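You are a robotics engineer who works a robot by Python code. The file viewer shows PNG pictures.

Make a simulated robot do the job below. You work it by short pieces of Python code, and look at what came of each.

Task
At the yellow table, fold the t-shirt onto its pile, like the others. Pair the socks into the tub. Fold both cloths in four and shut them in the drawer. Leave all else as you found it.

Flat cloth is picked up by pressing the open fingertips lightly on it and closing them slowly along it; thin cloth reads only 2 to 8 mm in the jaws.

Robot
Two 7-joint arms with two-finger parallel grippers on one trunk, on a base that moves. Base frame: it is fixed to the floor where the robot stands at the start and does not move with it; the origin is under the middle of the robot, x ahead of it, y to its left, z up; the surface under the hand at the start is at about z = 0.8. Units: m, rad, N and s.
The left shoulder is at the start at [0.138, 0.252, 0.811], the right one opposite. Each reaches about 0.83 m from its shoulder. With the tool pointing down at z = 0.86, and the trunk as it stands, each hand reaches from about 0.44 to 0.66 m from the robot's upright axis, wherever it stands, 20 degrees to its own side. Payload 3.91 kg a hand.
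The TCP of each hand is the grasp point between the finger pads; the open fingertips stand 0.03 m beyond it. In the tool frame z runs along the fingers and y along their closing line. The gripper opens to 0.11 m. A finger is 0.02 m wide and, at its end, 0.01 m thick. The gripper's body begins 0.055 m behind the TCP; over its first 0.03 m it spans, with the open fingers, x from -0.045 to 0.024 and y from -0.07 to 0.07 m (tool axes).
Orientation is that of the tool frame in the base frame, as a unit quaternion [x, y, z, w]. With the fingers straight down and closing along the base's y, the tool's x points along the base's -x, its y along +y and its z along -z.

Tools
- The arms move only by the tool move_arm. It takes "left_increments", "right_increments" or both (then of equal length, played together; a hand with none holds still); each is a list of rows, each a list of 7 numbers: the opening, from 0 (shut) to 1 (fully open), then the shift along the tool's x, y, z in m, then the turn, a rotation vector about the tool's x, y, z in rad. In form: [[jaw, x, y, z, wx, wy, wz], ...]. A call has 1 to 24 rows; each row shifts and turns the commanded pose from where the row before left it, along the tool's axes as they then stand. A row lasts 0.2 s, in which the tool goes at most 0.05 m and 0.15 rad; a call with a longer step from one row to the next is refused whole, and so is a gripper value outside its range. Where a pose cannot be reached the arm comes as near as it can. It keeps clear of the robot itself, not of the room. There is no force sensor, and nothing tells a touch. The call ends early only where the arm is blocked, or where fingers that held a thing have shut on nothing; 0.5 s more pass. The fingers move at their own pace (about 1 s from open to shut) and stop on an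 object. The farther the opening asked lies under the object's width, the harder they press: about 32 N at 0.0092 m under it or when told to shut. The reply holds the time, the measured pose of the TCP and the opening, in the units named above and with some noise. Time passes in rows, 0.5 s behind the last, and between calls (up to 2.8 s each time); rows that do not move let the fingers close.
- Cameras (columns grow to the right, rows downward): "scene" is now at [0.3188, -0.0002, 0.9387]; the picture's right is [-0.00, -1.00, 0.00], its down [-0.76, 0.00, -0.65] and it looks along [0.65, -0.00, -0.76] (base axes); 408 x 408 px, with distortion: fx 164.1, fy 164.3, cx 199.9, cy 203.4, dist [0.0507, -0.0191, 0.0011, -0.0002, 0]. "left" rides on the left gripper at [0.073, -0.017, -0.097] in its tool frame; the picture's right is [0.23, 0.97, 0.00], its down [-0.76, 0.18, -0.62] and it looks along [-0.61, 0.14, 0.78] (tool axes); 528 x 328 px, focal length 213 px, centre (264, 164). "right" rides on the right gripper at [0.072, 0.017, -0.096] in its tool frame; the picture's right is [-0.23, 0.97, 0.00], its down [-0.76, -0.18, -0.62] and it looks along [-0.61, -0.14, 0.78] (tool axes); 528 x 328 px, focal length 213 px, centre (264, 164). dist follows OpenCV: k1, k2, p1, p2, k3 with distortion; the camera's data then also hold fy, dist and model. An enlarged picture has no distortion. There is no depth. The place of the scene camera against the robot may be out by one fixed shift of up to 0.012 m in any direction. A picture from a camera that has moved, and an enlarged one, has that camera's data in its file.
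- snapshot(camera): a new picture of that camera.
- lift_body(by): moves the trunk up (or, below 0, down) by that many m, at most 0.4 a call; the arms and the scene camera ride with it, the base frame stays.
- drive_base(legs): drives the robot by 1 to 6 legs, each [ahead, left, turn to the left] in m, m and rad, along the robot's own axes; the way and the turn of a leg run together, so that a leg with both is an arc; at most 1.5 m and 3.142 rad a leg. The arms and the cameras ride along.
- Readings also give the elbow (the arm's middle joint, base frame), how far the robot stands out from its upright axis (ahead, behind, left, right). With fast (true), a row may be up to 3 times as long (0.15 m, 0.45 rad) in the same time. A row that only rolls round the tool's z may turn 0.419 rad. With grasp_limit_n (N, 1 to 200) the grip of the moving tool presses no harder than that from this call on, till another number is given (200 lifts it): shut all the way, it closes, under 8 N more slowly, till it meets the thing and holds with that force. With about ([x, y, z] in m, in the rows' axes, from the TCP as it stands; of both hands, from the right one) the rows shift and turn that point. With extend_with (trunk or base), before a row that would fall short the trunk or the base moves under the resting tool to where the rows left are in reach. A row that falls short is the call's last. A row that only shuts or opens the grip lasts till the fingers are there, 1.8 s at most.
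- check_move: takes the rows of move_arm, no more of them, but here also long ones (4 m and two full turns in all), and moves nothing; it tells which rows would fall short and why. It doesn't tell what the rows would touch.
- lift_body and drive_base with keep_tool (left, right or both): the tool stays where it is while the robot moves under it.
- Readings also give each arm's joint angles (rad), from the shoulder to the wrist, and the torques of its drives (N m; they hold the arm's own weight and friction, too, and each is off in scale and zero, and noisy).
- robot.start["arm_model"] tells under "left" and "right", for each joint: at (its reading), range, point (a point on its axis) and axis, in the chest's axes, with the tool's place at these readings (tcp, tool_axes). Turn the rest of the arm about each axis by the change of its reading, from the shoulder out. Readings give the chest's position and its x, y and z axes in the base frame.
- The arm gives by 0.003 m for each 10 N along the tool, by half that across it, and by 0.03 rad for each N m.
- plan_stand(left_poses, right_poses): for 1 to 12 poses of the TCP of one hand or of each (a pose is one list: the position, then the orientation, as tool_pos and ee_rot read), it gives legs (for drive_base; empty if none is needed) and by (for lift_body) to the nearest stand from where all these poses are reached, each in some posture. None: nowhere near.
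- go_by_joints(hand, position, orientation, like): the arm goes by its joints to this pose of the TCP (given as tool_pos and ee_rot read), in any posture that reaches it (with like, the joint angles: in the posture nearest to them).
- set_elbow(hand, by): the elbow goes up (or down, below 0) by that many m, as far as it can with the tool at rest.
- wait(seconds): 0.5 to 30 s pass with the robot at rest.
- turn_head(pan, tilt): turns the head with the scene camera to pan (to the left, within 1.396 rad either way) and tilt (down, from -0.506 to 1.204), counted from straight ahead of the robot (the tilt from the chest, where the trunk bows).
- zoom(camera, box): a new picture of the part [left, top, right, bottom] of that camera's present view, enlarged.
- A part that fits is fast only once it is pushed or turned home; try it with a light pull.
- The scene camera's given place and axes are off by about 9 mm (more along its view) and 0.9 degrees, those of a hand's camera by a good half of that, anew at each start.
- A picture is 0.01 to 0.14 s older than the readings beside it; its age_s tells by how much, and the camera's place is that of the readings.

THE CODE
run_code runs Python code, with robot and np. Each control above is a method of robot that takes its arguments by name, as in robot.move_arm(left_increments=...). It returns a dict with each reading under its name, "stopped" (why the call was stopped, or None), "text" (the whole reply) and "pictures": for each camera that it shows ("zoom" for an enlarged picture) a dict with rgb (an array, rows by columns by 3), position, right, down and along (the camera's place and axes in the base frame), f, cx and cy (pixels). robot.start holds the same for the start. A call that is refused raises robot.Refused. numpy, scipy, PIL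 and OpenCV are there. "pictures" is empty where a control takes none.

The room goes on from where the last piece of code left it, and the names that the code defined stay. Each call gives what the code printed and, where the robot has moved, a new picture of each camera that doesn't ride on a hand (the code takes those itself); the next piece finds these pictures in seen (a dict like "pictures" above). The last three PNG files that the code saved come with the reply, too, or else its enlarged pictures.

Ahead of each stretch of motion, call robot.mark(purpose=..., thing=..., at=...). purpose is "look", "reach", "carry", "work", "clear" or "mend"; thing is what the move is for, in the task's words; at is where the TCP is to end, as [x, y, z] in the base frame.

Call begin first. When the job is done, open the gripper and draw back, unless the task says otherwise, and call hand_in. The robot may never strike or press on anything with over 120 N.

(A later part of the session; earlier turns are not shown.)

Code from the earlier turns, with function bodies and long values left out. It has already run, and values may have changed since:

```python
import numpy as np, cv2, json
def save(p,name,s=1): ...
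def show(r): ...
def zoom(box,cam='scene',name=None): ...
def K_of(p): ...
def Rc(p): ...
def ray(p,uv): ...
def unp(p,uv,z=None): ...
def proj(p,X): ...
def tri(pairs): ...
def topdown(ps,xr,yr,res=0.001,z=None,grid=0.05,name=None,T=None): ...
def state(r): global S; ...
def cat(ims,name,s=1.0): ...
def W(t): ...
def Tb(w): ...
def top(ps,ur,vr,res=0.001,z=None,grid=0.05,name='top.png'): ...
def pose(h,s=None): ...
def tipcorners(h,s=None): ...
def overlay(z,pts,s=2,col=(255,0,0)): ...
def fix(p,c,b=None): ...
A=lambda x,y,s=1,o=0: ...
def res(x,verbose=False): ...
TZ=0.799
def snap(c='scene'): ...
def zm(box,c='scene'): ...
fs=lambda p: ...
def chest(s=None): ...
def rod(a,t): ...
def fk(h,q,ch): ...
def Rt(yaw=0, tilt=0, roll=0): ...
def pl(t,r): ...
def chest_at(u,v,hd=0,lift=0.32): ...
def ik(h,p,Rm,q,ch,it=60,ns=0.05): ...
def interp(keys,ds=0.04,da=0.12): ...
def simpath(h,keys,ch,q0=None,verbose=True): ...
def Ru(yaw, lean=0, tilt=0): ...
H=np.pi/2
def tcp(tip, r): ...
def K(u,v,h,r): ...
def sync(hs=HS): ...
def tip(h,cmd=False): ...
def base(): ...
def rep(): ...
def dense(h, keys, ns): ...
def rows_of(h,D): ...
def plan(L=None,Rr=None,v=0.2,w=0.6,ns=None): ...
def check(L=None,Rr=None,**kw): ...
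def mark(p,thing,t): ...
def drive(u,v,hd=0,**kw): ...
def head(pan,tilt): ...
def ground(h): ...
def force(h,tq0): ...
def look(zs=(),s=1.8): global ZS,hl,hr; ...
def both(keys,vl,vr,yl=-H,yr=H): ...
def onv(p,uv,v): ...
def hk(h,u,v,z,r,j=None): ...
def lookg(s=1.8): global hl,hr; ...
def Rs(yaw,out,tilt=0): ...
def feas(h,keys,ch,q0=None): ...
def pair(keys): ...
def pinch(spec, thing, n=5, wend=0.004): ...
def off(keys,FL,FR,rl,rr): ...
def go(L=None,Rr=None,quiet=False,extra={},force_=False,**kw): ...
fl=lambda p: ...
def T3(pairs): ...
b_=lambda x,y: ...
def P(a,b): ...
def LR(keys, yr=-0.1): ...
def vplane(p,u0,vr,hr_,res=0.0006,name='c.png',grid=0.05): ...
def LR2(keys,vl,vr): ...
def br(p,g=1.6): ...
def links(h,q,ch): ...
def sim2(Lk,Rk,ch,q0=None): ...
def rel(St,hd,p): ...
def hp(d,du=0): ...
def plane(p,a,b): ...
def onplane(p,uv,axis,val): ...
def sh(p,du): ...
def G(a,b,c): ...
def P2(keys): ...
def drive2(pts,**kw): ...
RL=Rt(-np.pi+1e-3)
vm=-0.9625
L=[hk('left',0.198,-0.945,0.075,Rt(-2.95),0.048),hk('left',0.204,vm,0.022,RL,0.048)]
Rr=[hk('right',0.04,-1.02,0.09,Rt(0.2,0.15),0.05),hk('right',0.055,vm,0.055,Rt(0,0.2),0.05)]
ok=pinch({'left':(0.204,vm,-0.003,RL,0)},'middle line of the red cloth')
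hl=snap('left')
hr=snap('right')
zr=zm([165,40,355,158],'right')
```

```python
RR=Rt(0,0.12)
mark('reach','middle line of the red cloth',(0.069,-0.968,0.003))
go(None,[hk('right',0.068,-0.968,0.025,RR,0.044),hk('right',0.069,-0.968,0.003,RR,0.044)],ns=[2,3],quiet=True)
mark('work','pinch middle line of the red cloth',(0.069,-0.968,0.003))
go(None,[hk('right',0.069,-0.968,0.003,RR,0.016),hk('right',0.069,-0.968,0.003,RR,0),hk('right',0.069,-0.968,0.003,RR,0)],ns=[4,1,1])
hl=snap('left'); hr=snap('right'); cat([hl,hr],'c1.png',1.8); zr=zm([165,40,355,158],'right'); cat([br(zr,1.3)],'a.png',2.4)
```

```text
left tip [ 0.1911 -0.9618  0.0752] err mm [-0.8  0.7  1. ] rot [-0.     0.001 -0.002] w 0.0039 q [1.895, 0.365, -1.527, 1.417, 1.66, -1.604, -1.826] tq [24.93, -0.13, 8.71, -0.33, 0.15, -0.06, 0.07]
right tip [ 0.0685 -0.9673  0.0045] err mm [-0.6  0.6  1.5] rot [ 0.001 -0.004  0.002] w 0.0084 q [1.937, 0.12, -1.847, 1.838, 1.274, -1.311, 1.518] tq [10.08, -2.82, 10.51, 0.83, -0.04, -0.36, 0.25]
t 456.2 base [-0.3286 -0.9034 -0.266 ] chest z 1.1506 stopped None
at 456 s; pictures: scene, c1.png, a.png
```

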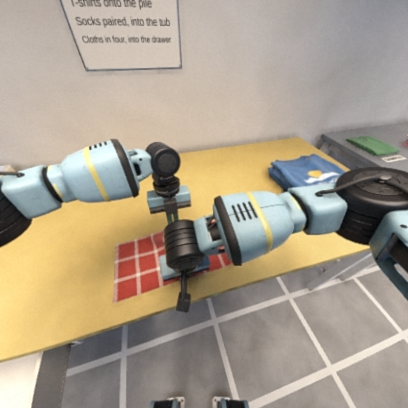

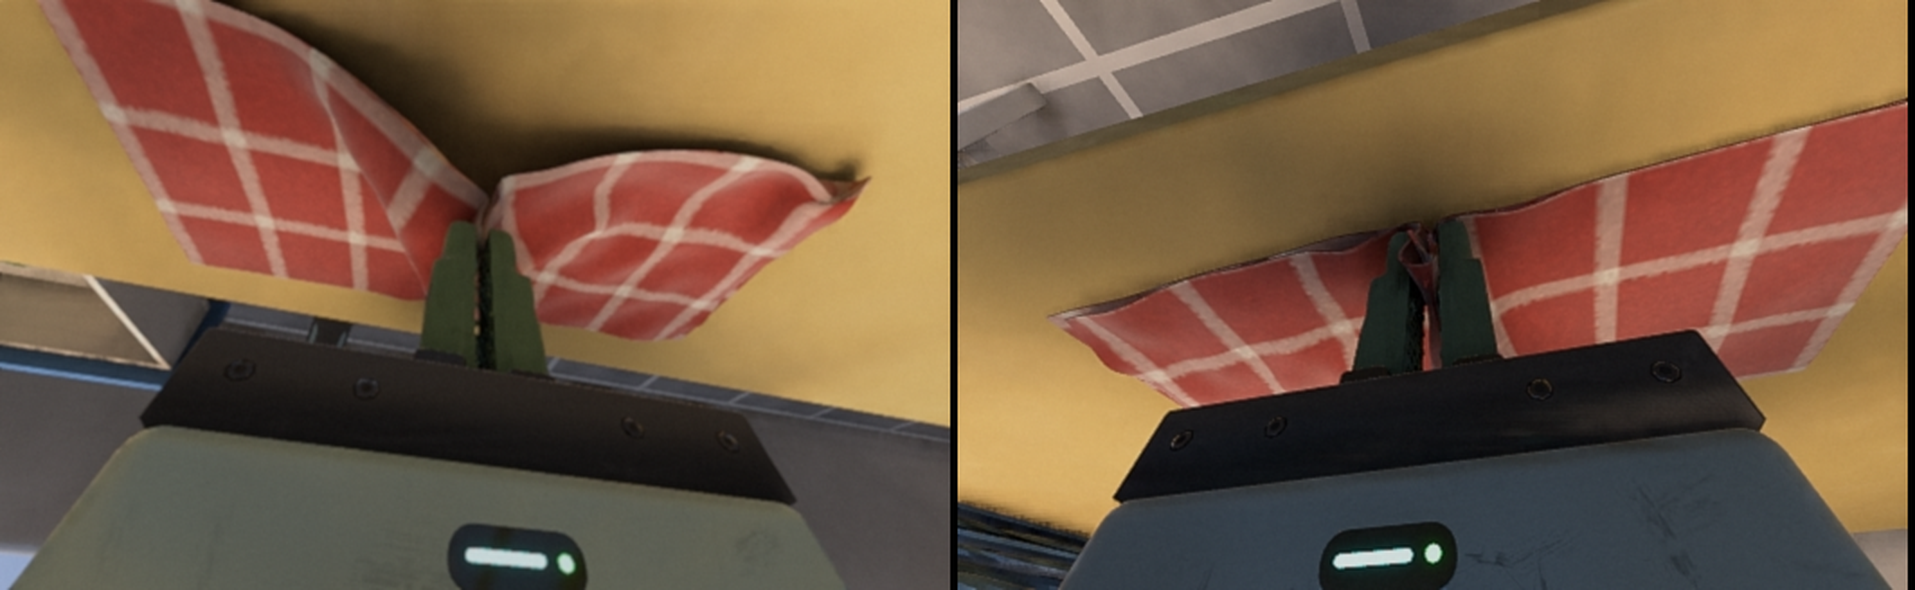

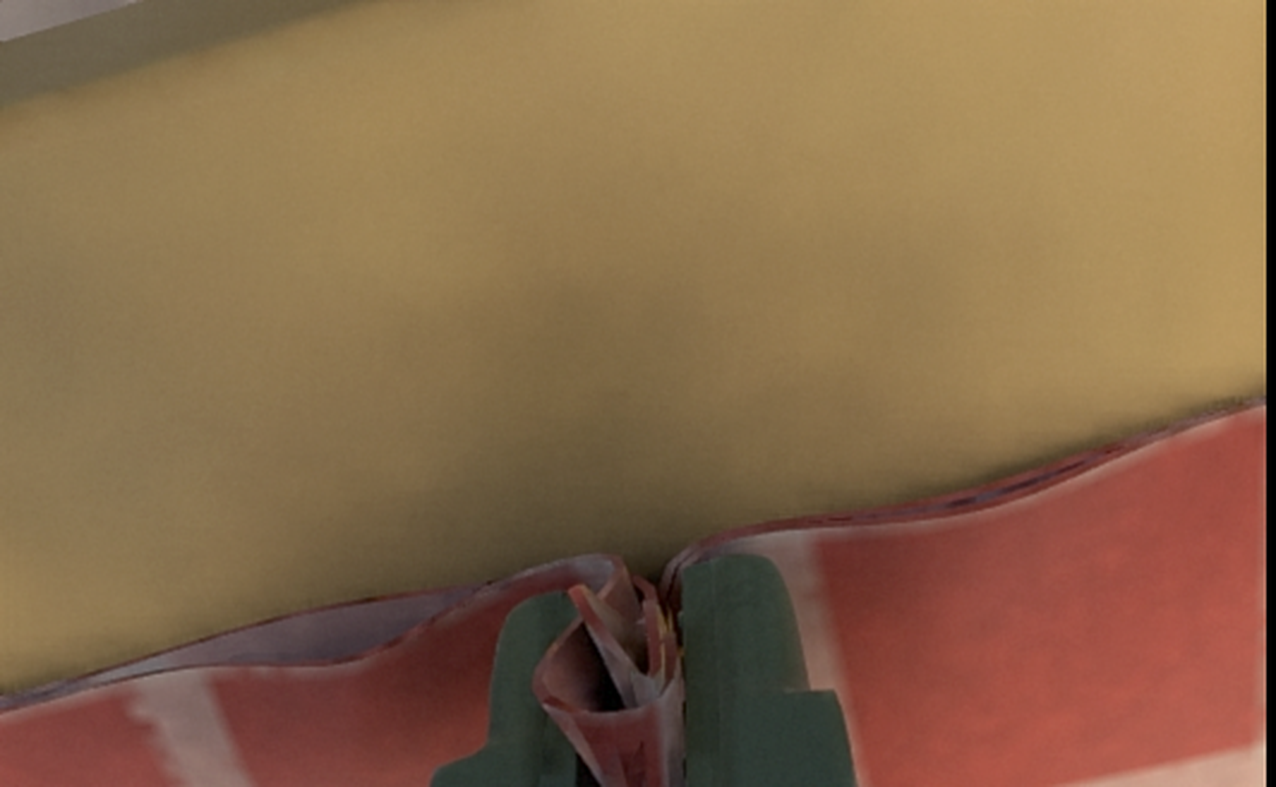

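```python
def P3(keys,dz=0.03):
    L,Rr=P2(keys); return L,[(k[0],k[1],k[2]-dz)+tuple(k[3:]) for k in Rr]
hd=base()[2]
L,Rr=P3([(0.13,-0.966,0.11,0.02,0.14,0.18,0.12,0),(0.125,-0.985,0.21,0.4,0.143,0.14,0.12,0),(0.118,-1.02,0.285,H+hd,0.143,0.12,0.12,0)])
mark('work','fold the red cloth in four',L[-1])
go(L,Rr,v=[0.12,0.16,0.16],w=0.55)
ZS=[zm([100,100,300,300])]; cat(ZS,'c2.png',2.4)
hl=snap('left'); hr=snap('right'); cat([hl,hr],'c1.png',1.8)
```

```text
left tip [ 0.1347 -0.9519  0.2922] err mm [-2.1 -0.8  1. ] rot [-0.003  0.001 -0.008] w 0.0039 q [2.288, 0.487, -1.388, 1.763, 1.892, -1.696, -0.241] tq [21.12, 1.86, 7.93, -3.2, -0.11, -0.8, 0.13]
right tip [ 0.0978 -1.0865  0.2556] err mm [-1.6  2.5  0.6] rot [-0.002 -0.005  0.006] w 0.0045 q [2.22, 0.482, -1.408, 1.81, 1.819, -1.651, -0.208] tq [11.09, 0.27, 11.18, -2.75, -0.35, -1.08, 0.14]
t 460.0 base [-0.3286 -0.9034 -0.266 ] chest z 1.1511 stopped None
at 461 s; pictures: scene, c2.png, c1.png
```

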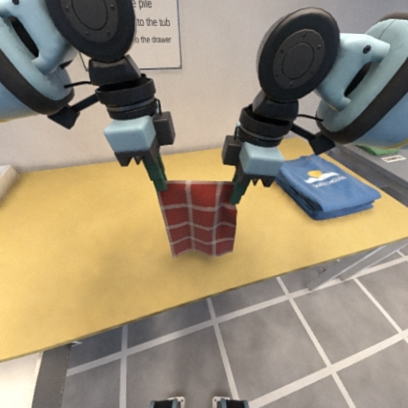

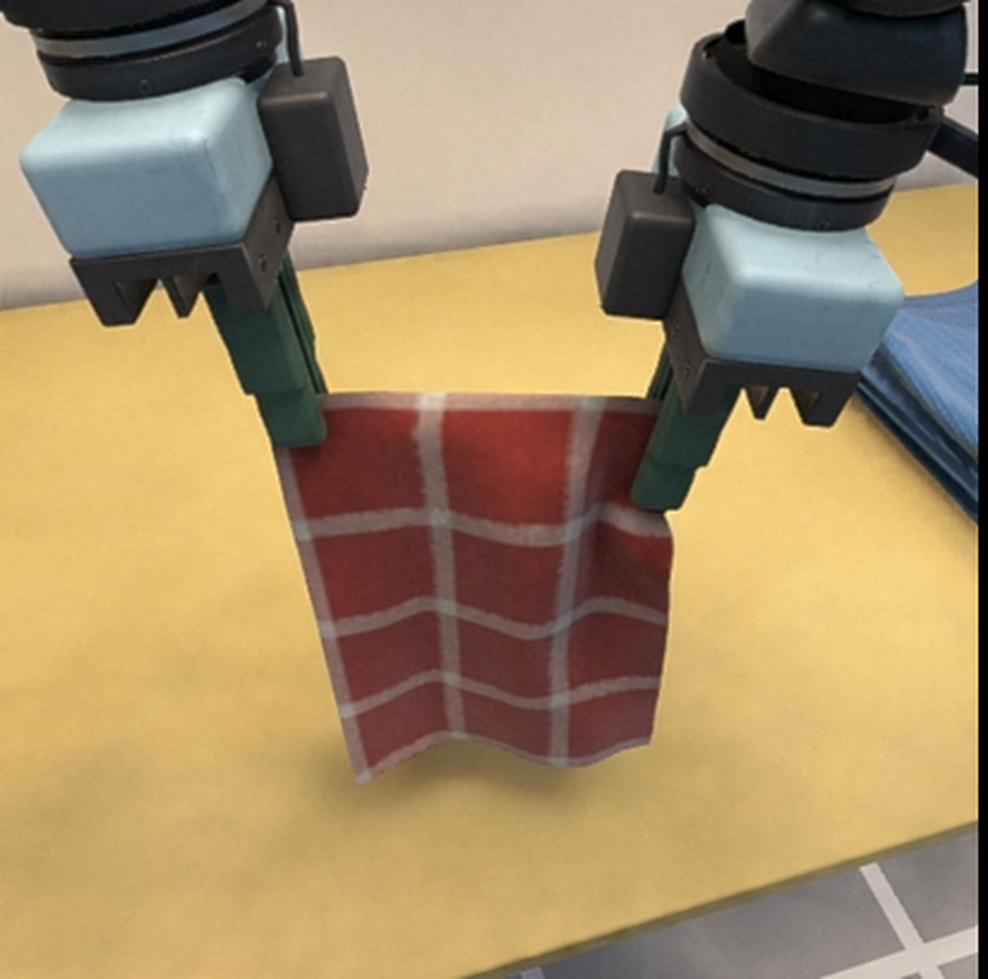

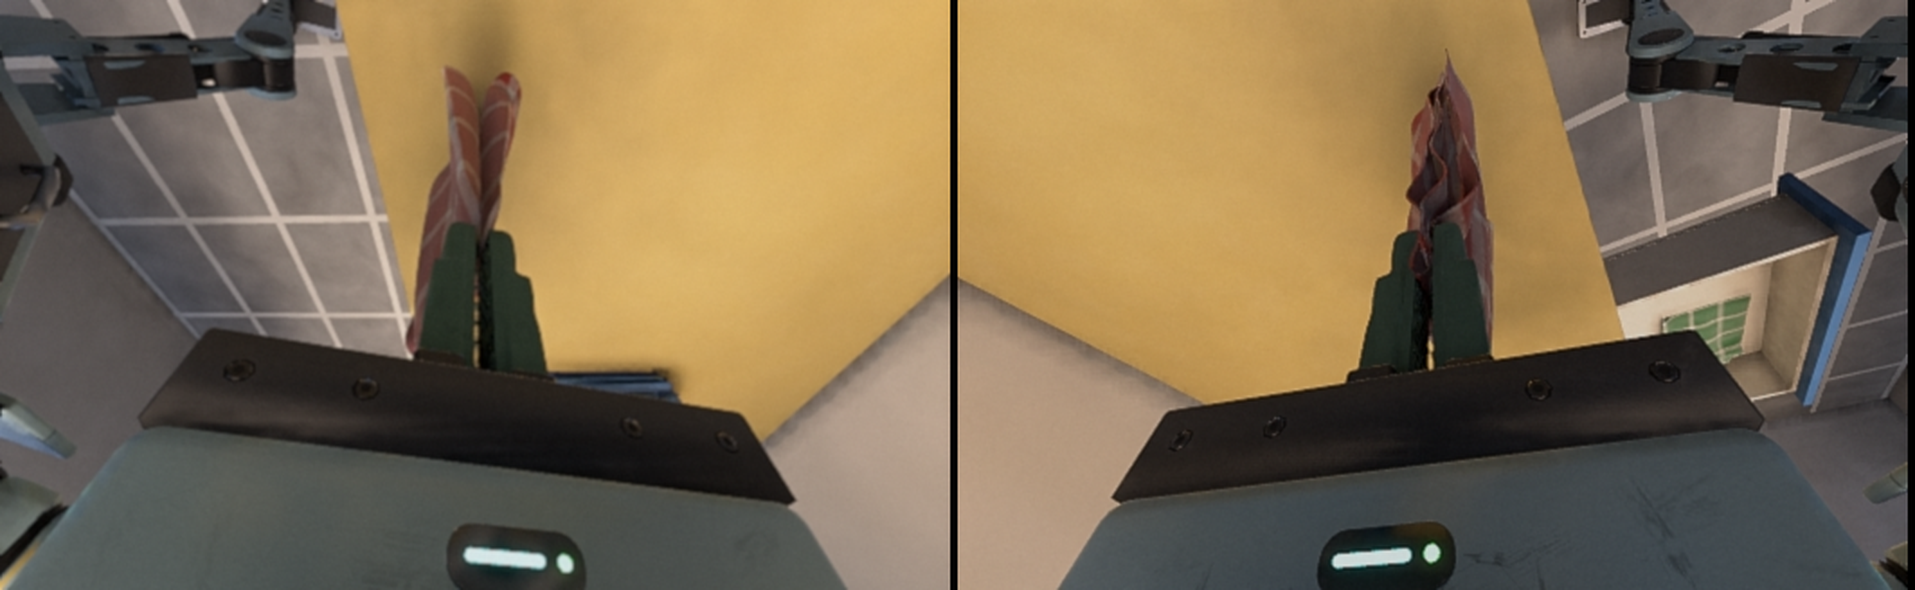

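```python
mark('carry','red cloth',(-0.2,-0.39,0.28))
drive2([(-0.62,-0.86,-0.1),(-0.66,-0.42,0.0)])
rep()
ZS=[zm([60,150,340,408])]; cat(ZS,'c2.png',2.4)
hl=snap('left'); hr=snap('right'); cat([hl,hr],'c1.png',1.8)
top([ZS[0]],(-0.42,0.05),(-0.66,-0.04),0.0007,0.733,0.02,'top.png'); None
```

```text
base [-0.6597 -0.4127  0.    ] None
left tip [-0.2046 -0.3398  0.2921] err mm [0. 0. 0.] rot [0. 0. 0.] w 0.0039 q [2.288, 0.487, -1.388, 1.761, 1.892, -1.696, -0.243] tq [20.99, 1.9, 7.76, -3.14, -0.17, -0.8, 0.13]
right tip [-0.2049 -0.4796  0.2561] err mm [0. 0. 0.] rot [0. 0. 0.] w 0.0045 q [2.22, 0.482, -1.407, 1.81, 1.819, -1.653, -0.208] tq [11.35, -0.3, 10.6, -3.09, -0.25, -1.27, 0.21]
t 467.4 base [-0.6597 -0.4127  0.    ] chest z 1.1513 stopped None
at 468 s; pictures: scene, c2.png, c1.png, top.png
```

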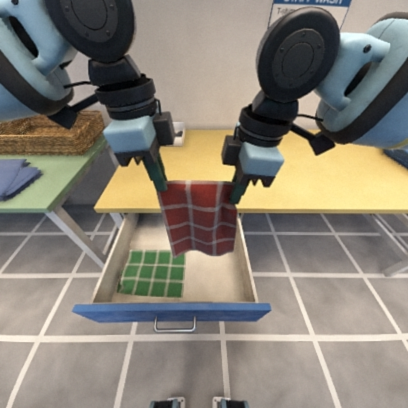

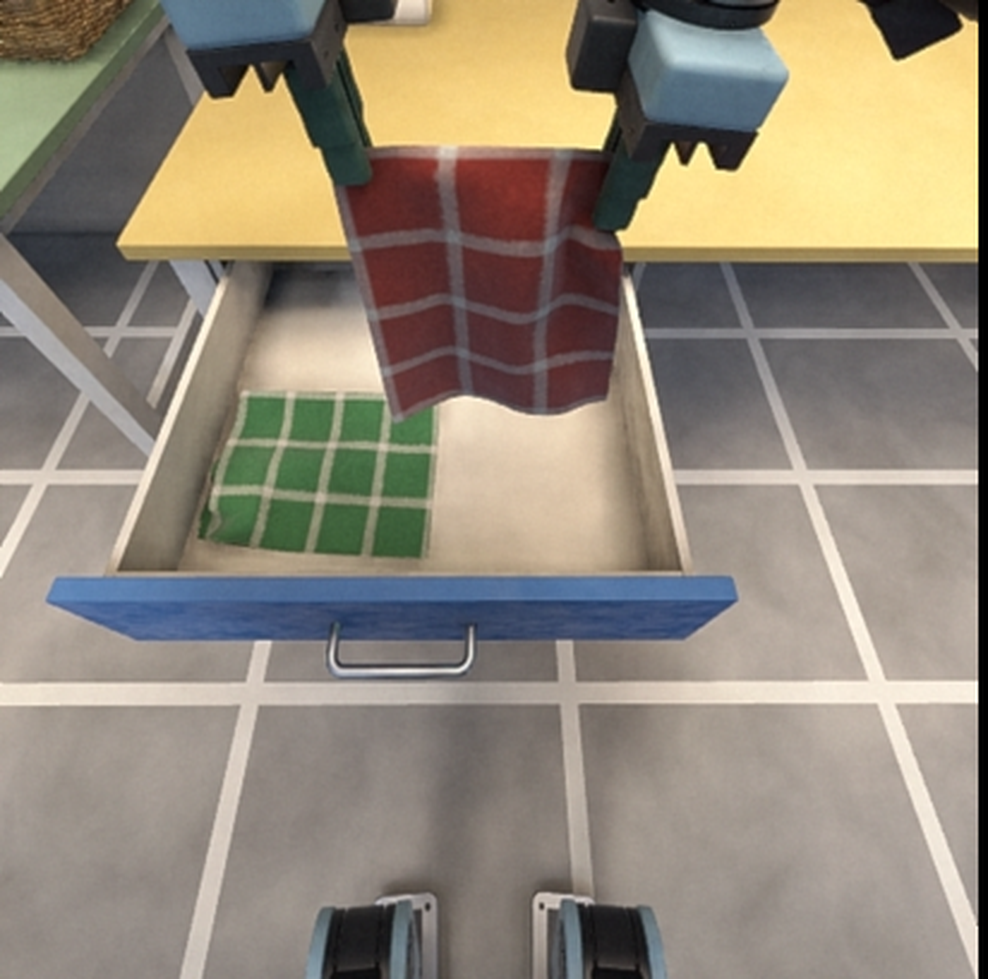

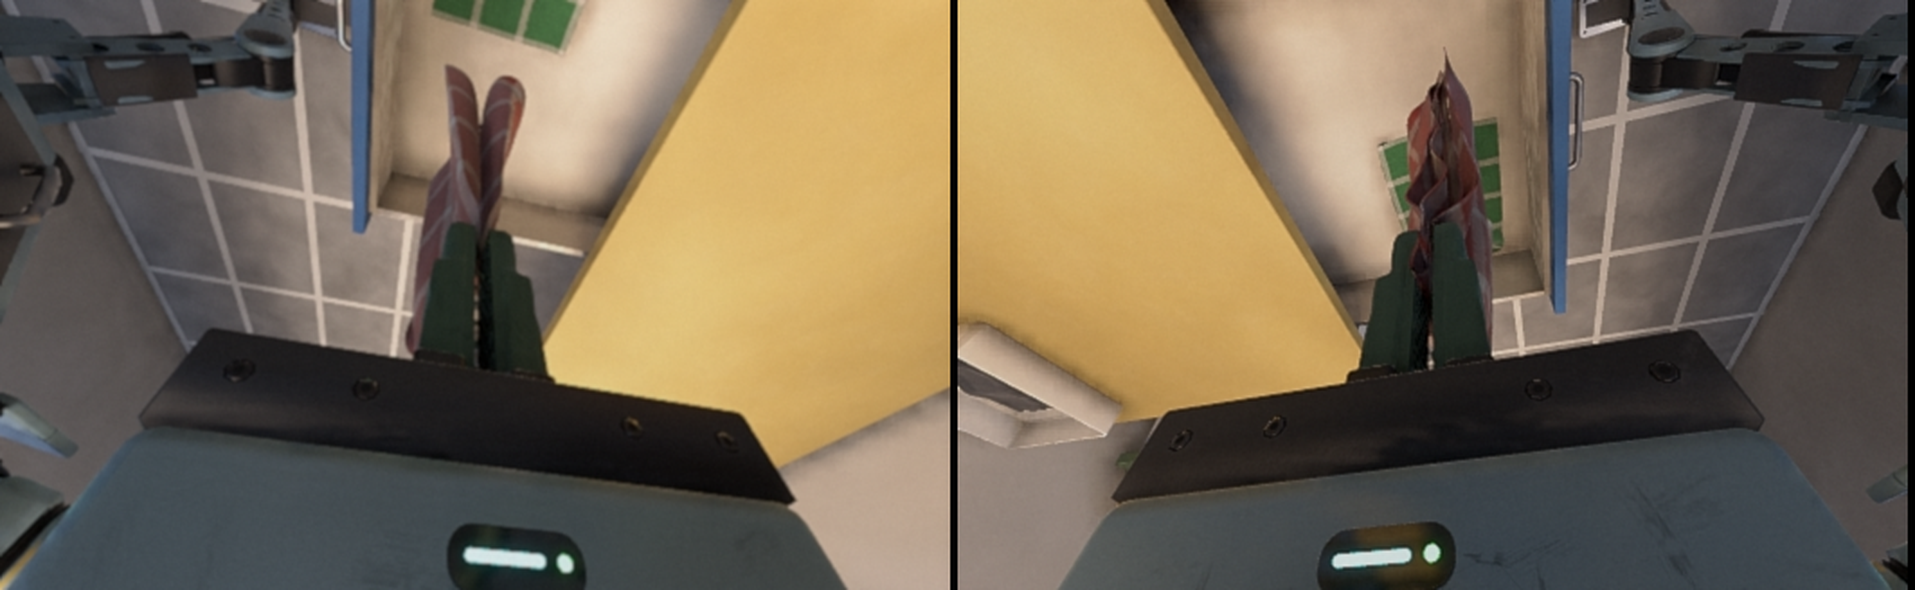

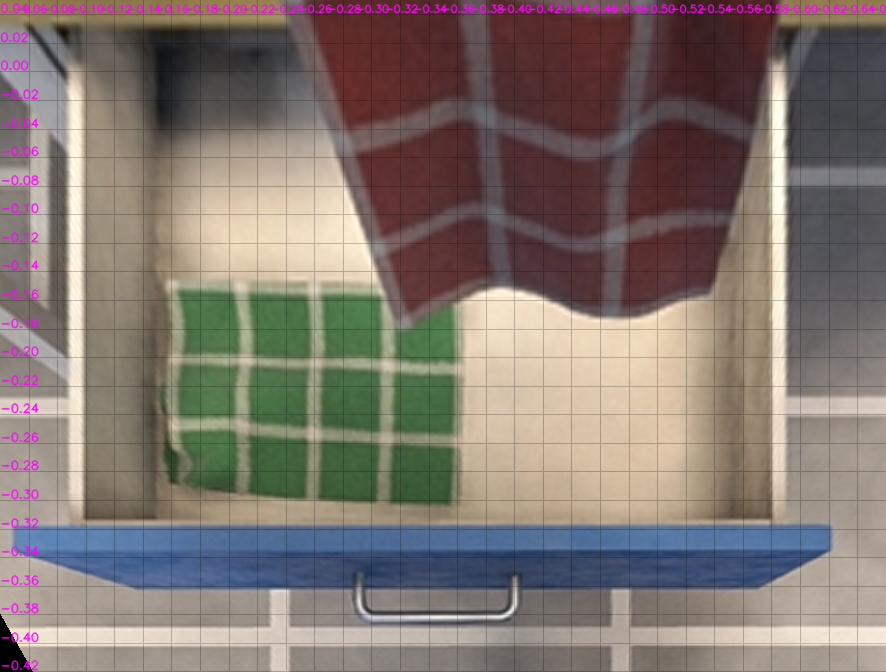

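```python
vl,vr=-0.388,-0.526
L=[hk('left',-0.262,-0.372,0.18,Ru(-H,0,0.18)),hk('left',-0.292,vl,0.08,Ru(-H,0,0.22)),hk('left',-0.28,vl,0.033,Ru(-H,0,0.22)),hk('left',-0.17,vl,-0.083,Ru(-H,0.1,0.22)),hk('left',-0.066,vl,-0.153,Ru(-H,0.28,0.22))]
Rr=[hk('right',-0.262,-0.511,0.15,Ru(H,0,0.06)),hk('right',-0.292,vr,0.05,Ru(H,0,0.02)),hk('right',-0.283,vr,0.004,Ru(H,0,0.0)),hk('right',-0.19,vr,-0.103,Ru(H,0,0.0)),hk('right',-0.094,vr,-0.156,Ru(H,0.0,-0.02))]
check(L,Rr)
mark('carry','red cloth',L[-1])
go(L,Rr,v=[0.18,0.17,0.13,0.14,0.12])
ZS=[zm([130,190,290,350])]; cat(ZS,'c2.png',2.4)
hl=snap('left'); hr=snap('right'); cat([hl,hr],'c1.png',1.8)
```

```text
check 17 rows: every row is in reach
left tip [-0.0667 -0.3877 -0.1471] err mm [-0.4  0.2 -0.2] rot [ 0.003  0.008 -0.006] w 0.0039 q [1.597, 0.19, -1.78, 1.075, 1.169, -0.798, -0.538] tq [23.33, -0.62, 6.37, 0.19, -0.16, 0.14, 0.11]
right tip [-0.0939 -0.5247 -0.1556] err mm [0.3 1.1 0.4] rot [ 0.005  0.005 -0.006] w 0.0048 q [1.611, 0.211, -1.763, 0.967, 1.361, -1.134, -0.717] tq [13.07, -1.78, 7.33, 0.92, -0.31, -0.41, 0.25]
t 472.9 base [-0.6597 -0.4126  0.    ] chest z 1.1518 stopped None
at 473 s; pictures: scene, c2.png, c1.png
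```

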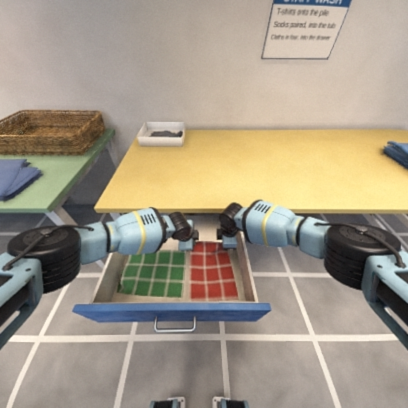

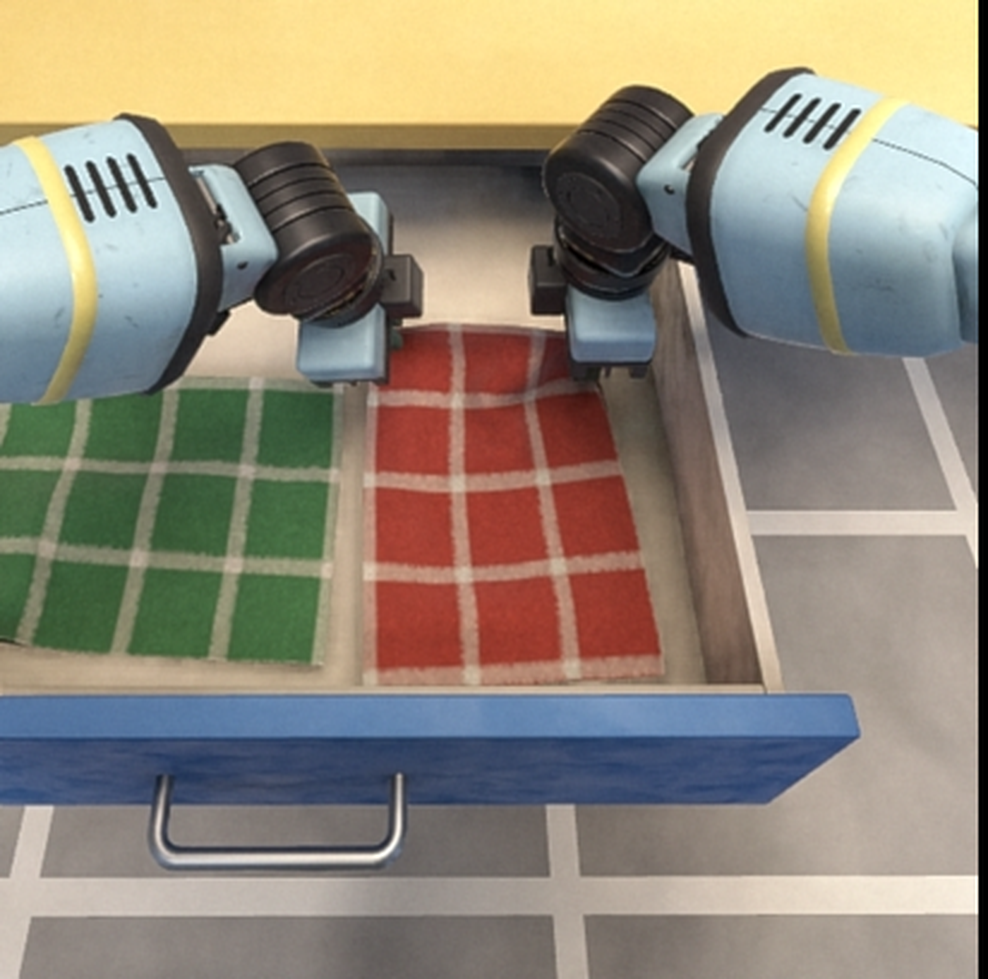

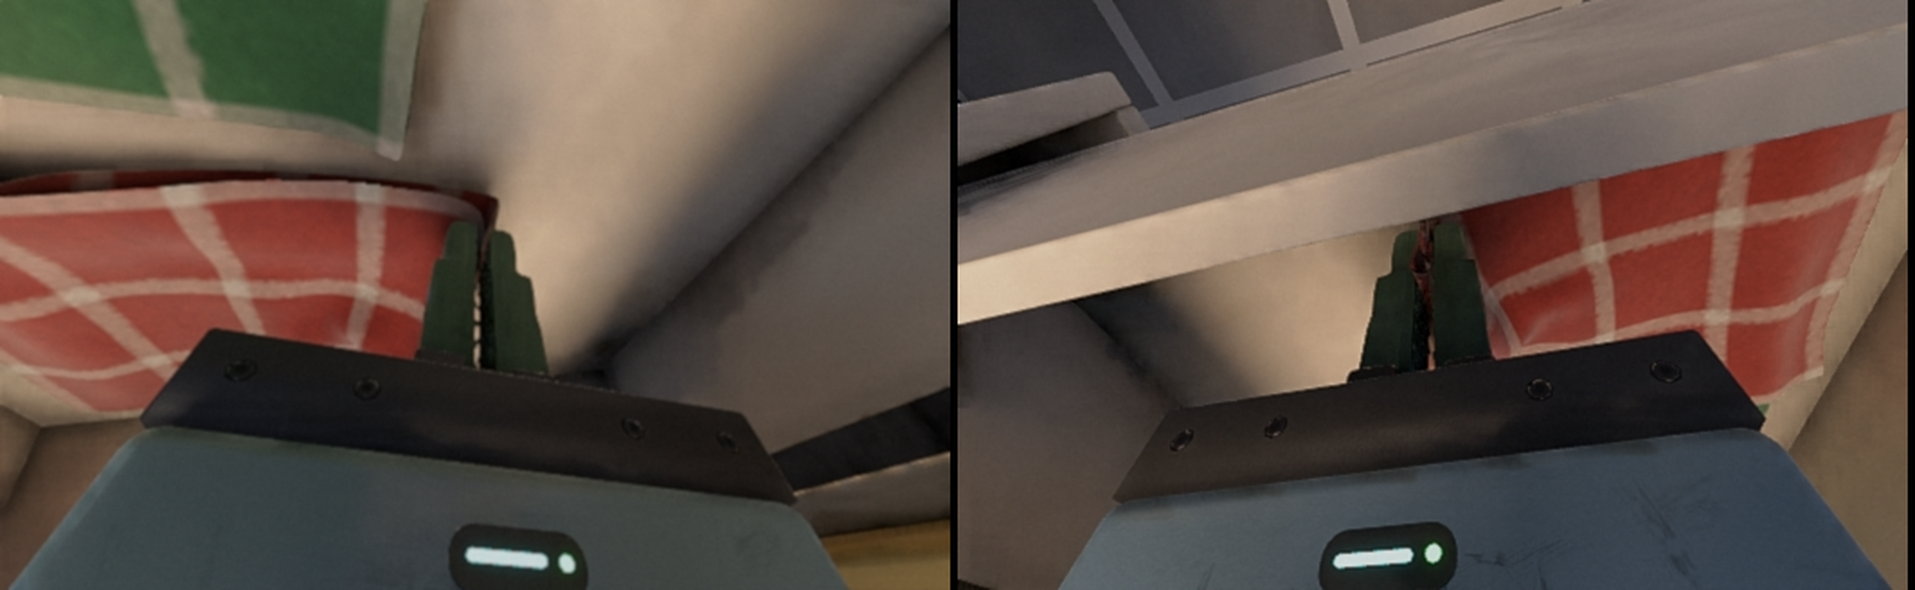

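```python
L=[hk('left',-0.058,vl,-0.151,Ru(-H,0.33,0.22),0.034),hk('left',-0.043,vl,-0.133,Ru(-H,0.48,0.22),0.042),hk('left',-0.085,vl+0.01,-0.05,Ru(-H,0.4,0.2),0.042),hk('left',-0.22,-0.28,0.06,Ru(-0.85,0.2,0.1),0.042)]
Rr=[hk('right',-0.083,vr,-0.153,Ru(H,0.08,-0.02),0.038),hk('right',-0.055,vr,-0.135,Ru(H,0.4,-0.02),0.05),hk('right',-0.09,vr,-0.05,Ru(H,0.35,0),0.05),hk('right',-0.22,-0.64,0.10,Ru(0.9,0.2),0.05)]
mark('clear','red cloth',L[-1])
go(L,Rr,ns=[2,3,None,None],w=0.7)
ZS=[zm([105,215,265,325])]; cat(ZS,'c2.png',2.4)
hl=snap('left'); hr=snap('right'); cat([hl,hr],'c1.png',1.8)
```

```text
left tip [-0.22   -0.2799  0.0664] err mm [-0.2  0.1  0.1] rot [ 0.002 -0.006 -0.005] w 0.0417 q [1.859, 0.735, -1.607, 2.21, 1.115, -1.428, 0.642] tq [17.87, 0.01, 8.22, 0.35, -0.14, 0.02, 0.0]
right tip [-0.22   -0.6398  0.1   ] err mm [ 0.   0.3 -0. ] rot [-0.003 -0.001 -0.001] w 0.0501 q [1.983, 0.969, -1.614, 2.231, 1.307, -1.466, 0.382] tq [8.37, -2.69, 10.61, -0.64, -0.32, -0.34, 0.2]
t 477.1 base [-0.6597 -0.4126  0.    ] chest z 1.1518 stopped None
at 477 s; pictures: scene, c2.png, c1.png
```

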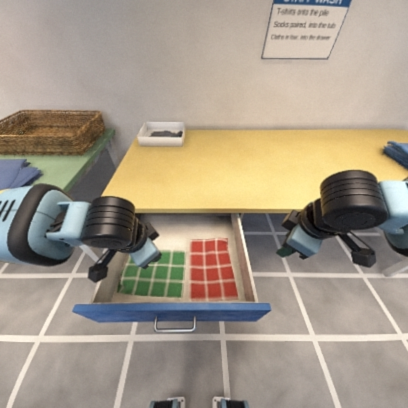

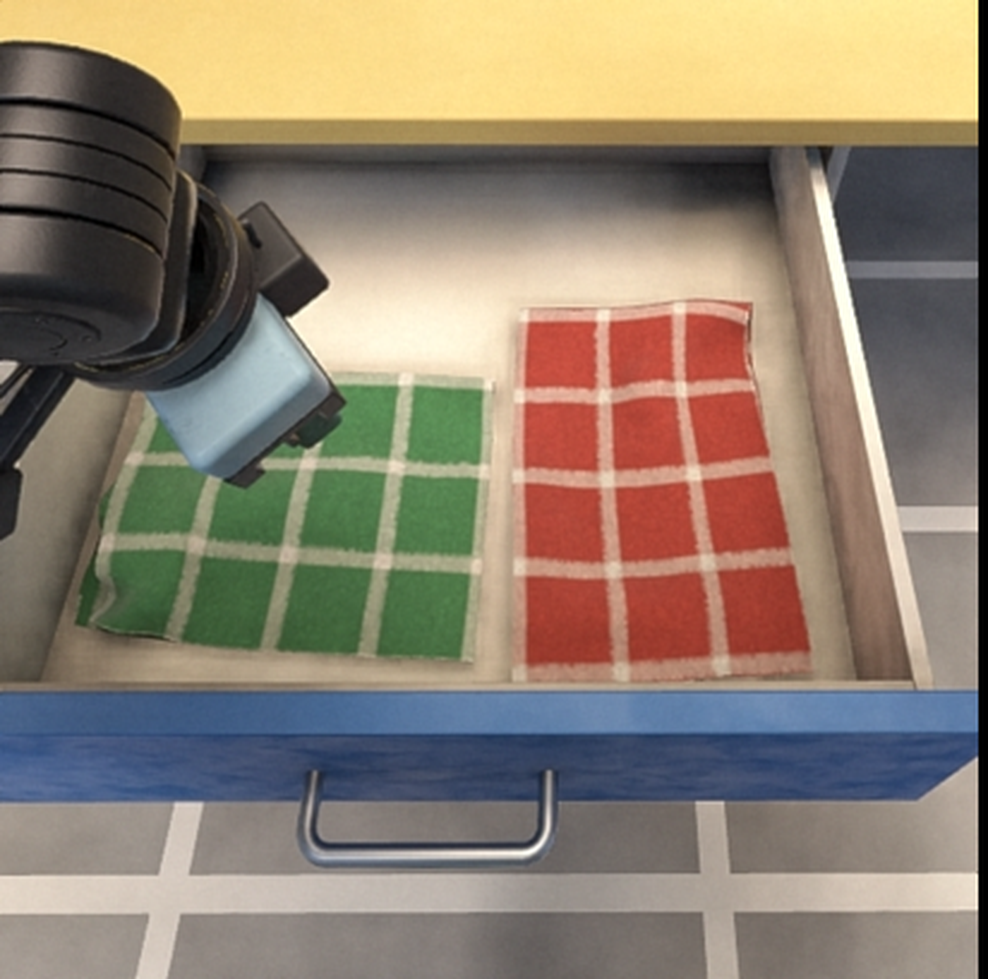

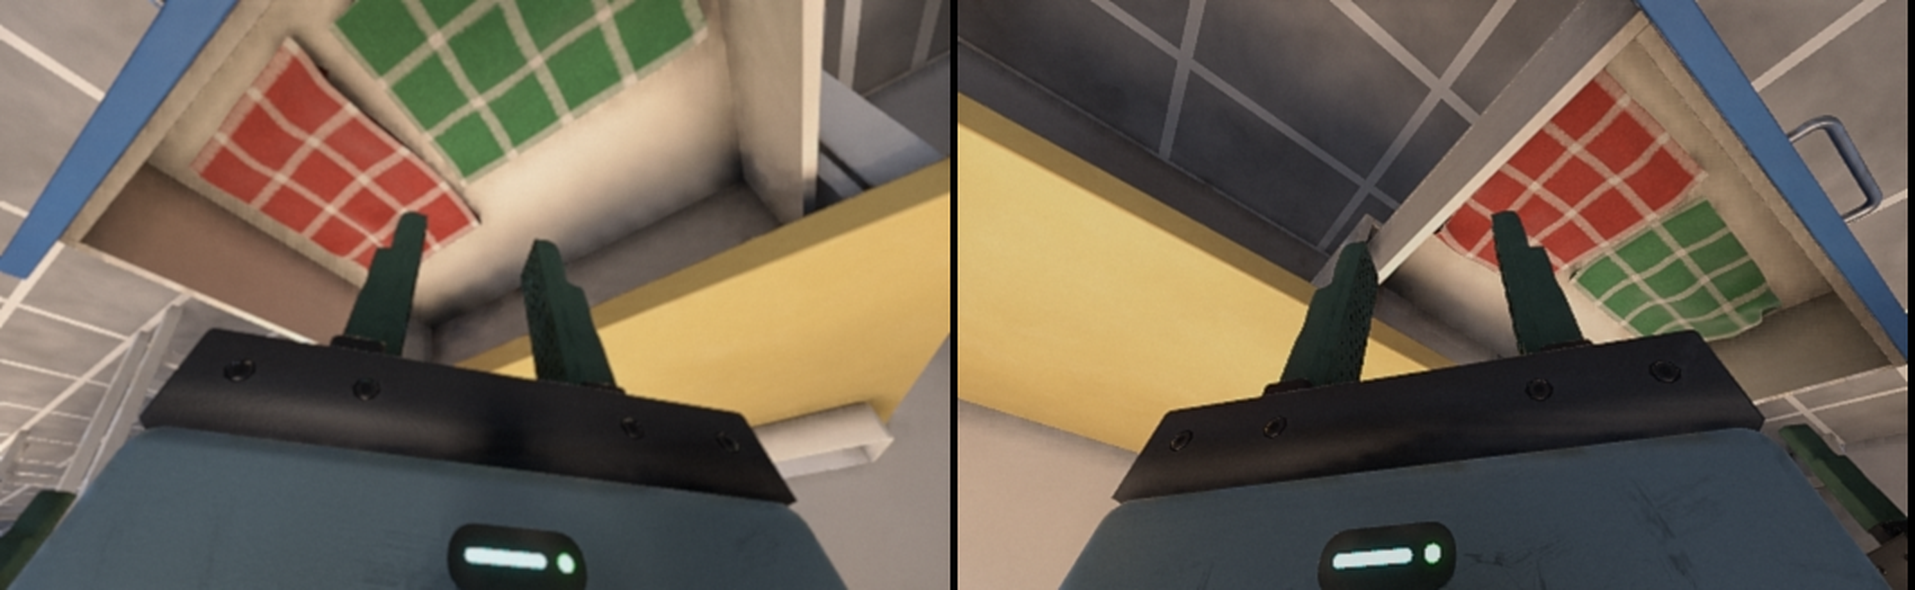

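```python
zl=zm([85,10,285,160],'left'); zr=zm([255,30,435,160],'right'); cat([br(zl,1.4)],'a.png',2.6); cat([br(zr,1.4)],'b.png',2.6)
top([ZS[0]],(-0.33,0.02),(-0.6,-0.08),0.0005,0.626,0.02,'top.png'); None
```

```text
at 477 s; pictures: a.png, b.png, top.png
```

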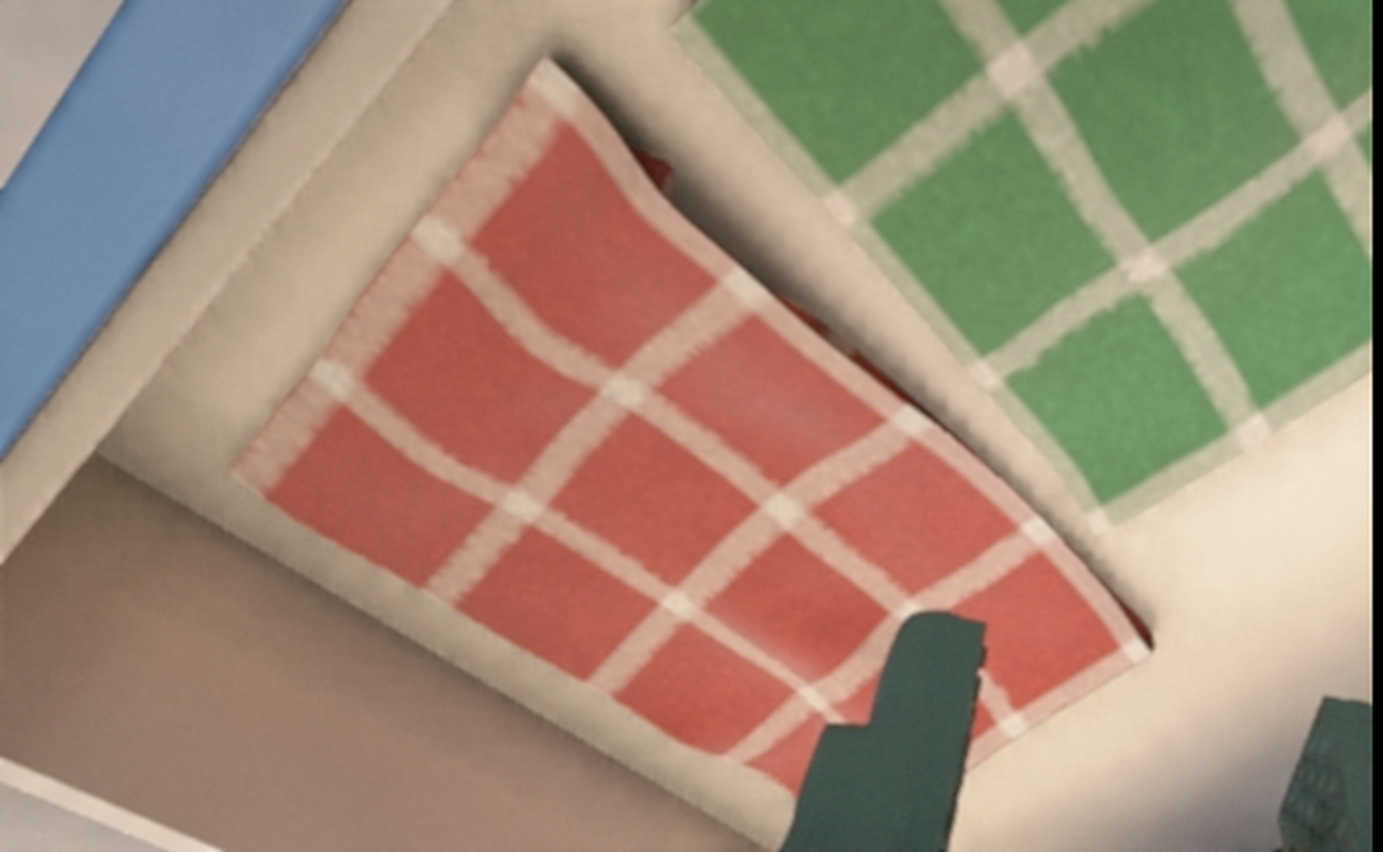

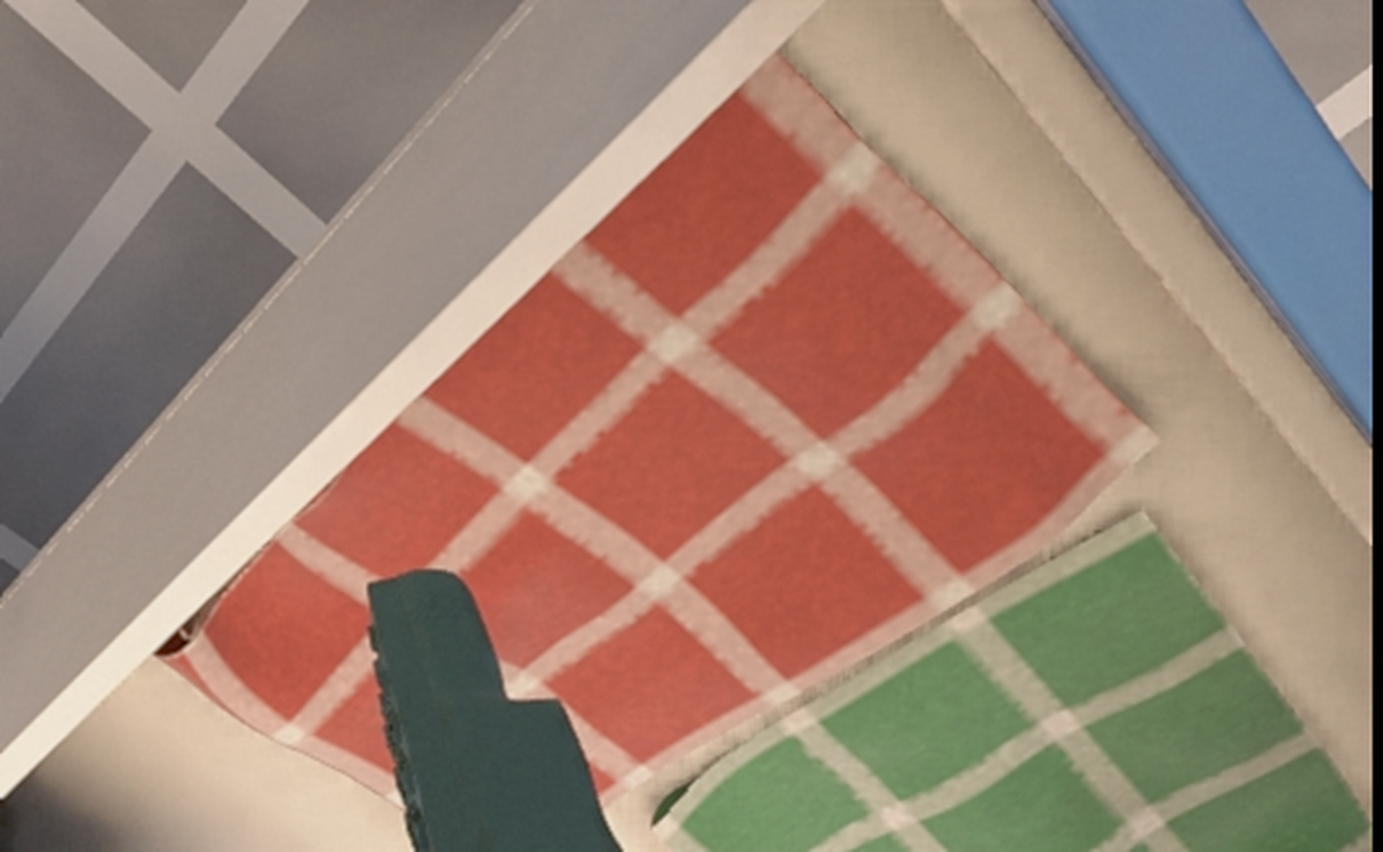

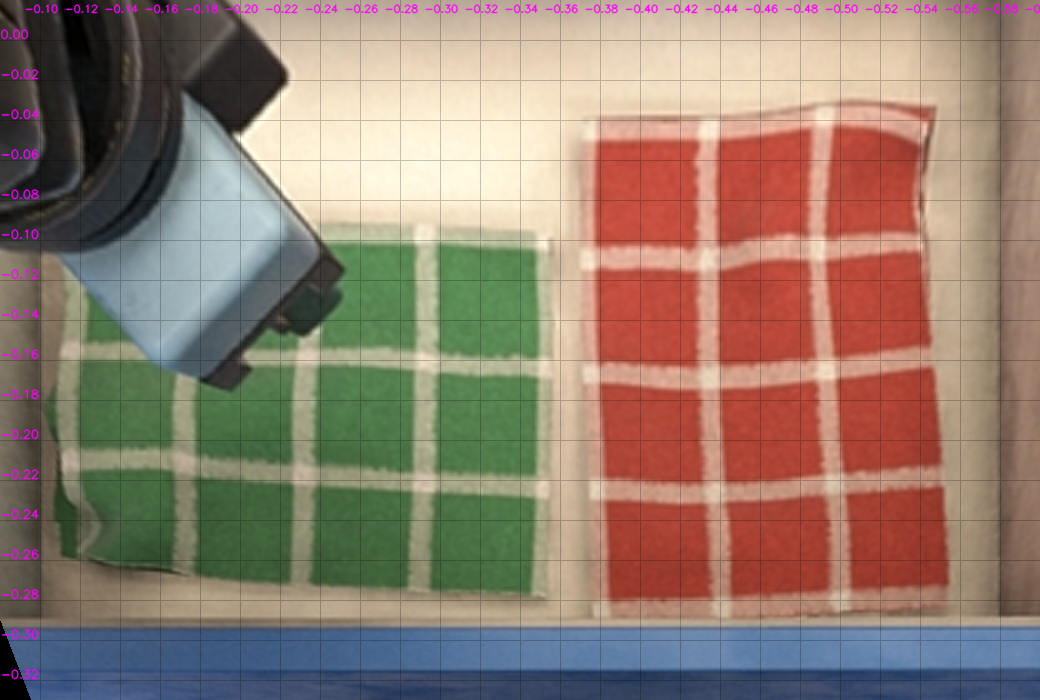

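```python
Zs=ZS[0]
for n,a,b,c in [('L0',(553,88),(1135,440),(520,672)),('L1',(742,288),(948,592),(519,568)),('L2',(910,420),(782,693),(518,474)),('M0',(435,237),(1000,308),(622,672)),('M1',(627,390),(817,458),(613,570)),('M2',(783,508),(657,582),(608,479)),('R0',(330,380),(853,175),(722,667)),('R1',(520,507),(675,342),(708,563)),('R2',(678,602),(526,482),(693,473))]:
    print(n,end=' '); T3([(zl,np.array(a)/2.6),(zr,np.array(b)/2.6),(Zs,np.array(c)/2.4)])
print(Tb(unp(zl,np.array([668,165])/2.6,0.622)))
z4=zm([150,10,240,70],'left'); cat([br(z4,1.9)],'a.png',2.6)
```

```text
L0 [-0.286  -0.382  -0.1697] [array([-2.2, -2.5]), array([-3.4,  3.2]), array([0.4, 1. ])]
L1 [-0.2291 -0.3798 -0.1599] [array([-1.5, -2.8]), array([-0.7,  1.1]), array([ 0.5, -0.7])]
L2 [-0.1694 -0.3758 -0.1663] [array([-1.4, -1.5]), array([-1.8,  1.8]), array([-0. ,  0.4])]
M0 [-0.283  -0.4411 -0.1766] [array([-2.7, -1.8]), array([-2.4,  1.5]), array([-0.3, -0.1])]
M1 [-0.2257 -0.4377 -0.1751] [array([-2.3, -2.4]), array([-1.7,  1.7]), array([ 0.1, -0.4])]
M2 [-0.1673 -0.4353 -0.1766] [array([-1.4, -1.1]), array([-0.9,  0.6]), array([-0.2, -0.3])]
R0 [-0.279  -0.5009 -0.176 ] [array([-2.6, -2.1]), array([-0.8,  0.2]), array([-0.2, -1.3])]
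R1 [-0.2212 -0.4978 -0.1752] [array([-2.3, -2. ]), array([-1.6,  1.5]), array([-0.1, -0.5])]
R2 [-0.1632 -0.4933 -0.1775] [array([-1., -1.]), array([-0.9,  1.2]), array([ 0.1, -0.1])]
[-0.2555 -0.3782  0.622 ]
at 477 s; pictures: a.png
```

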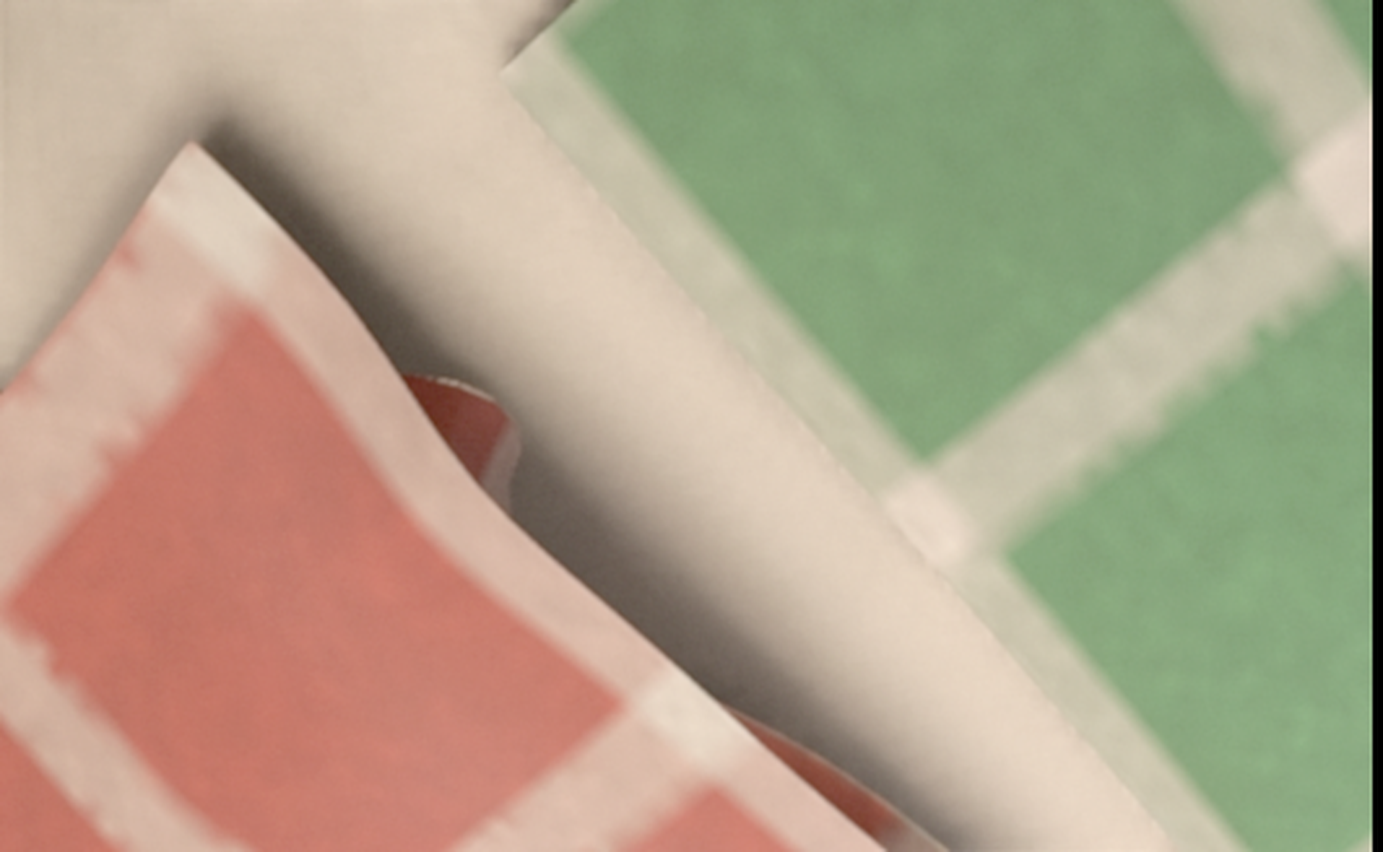

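```python
z5=zm([95,10,225,91],'left'); im=br(z5,1.4); cat([im],'a.png',2.6)
import matplotlib; matplotlib.use('Agg')
```

```text
Traceback (most recent call last):
  File "code144", line 2, in <module>
    import matplotlib; matplotlib.use('Agg')
    ^^^^^^^^^^^^^^^^^
ModuleNotFoundError: No module named 'matplotlib'
at 477 s; pictures: a.png
```

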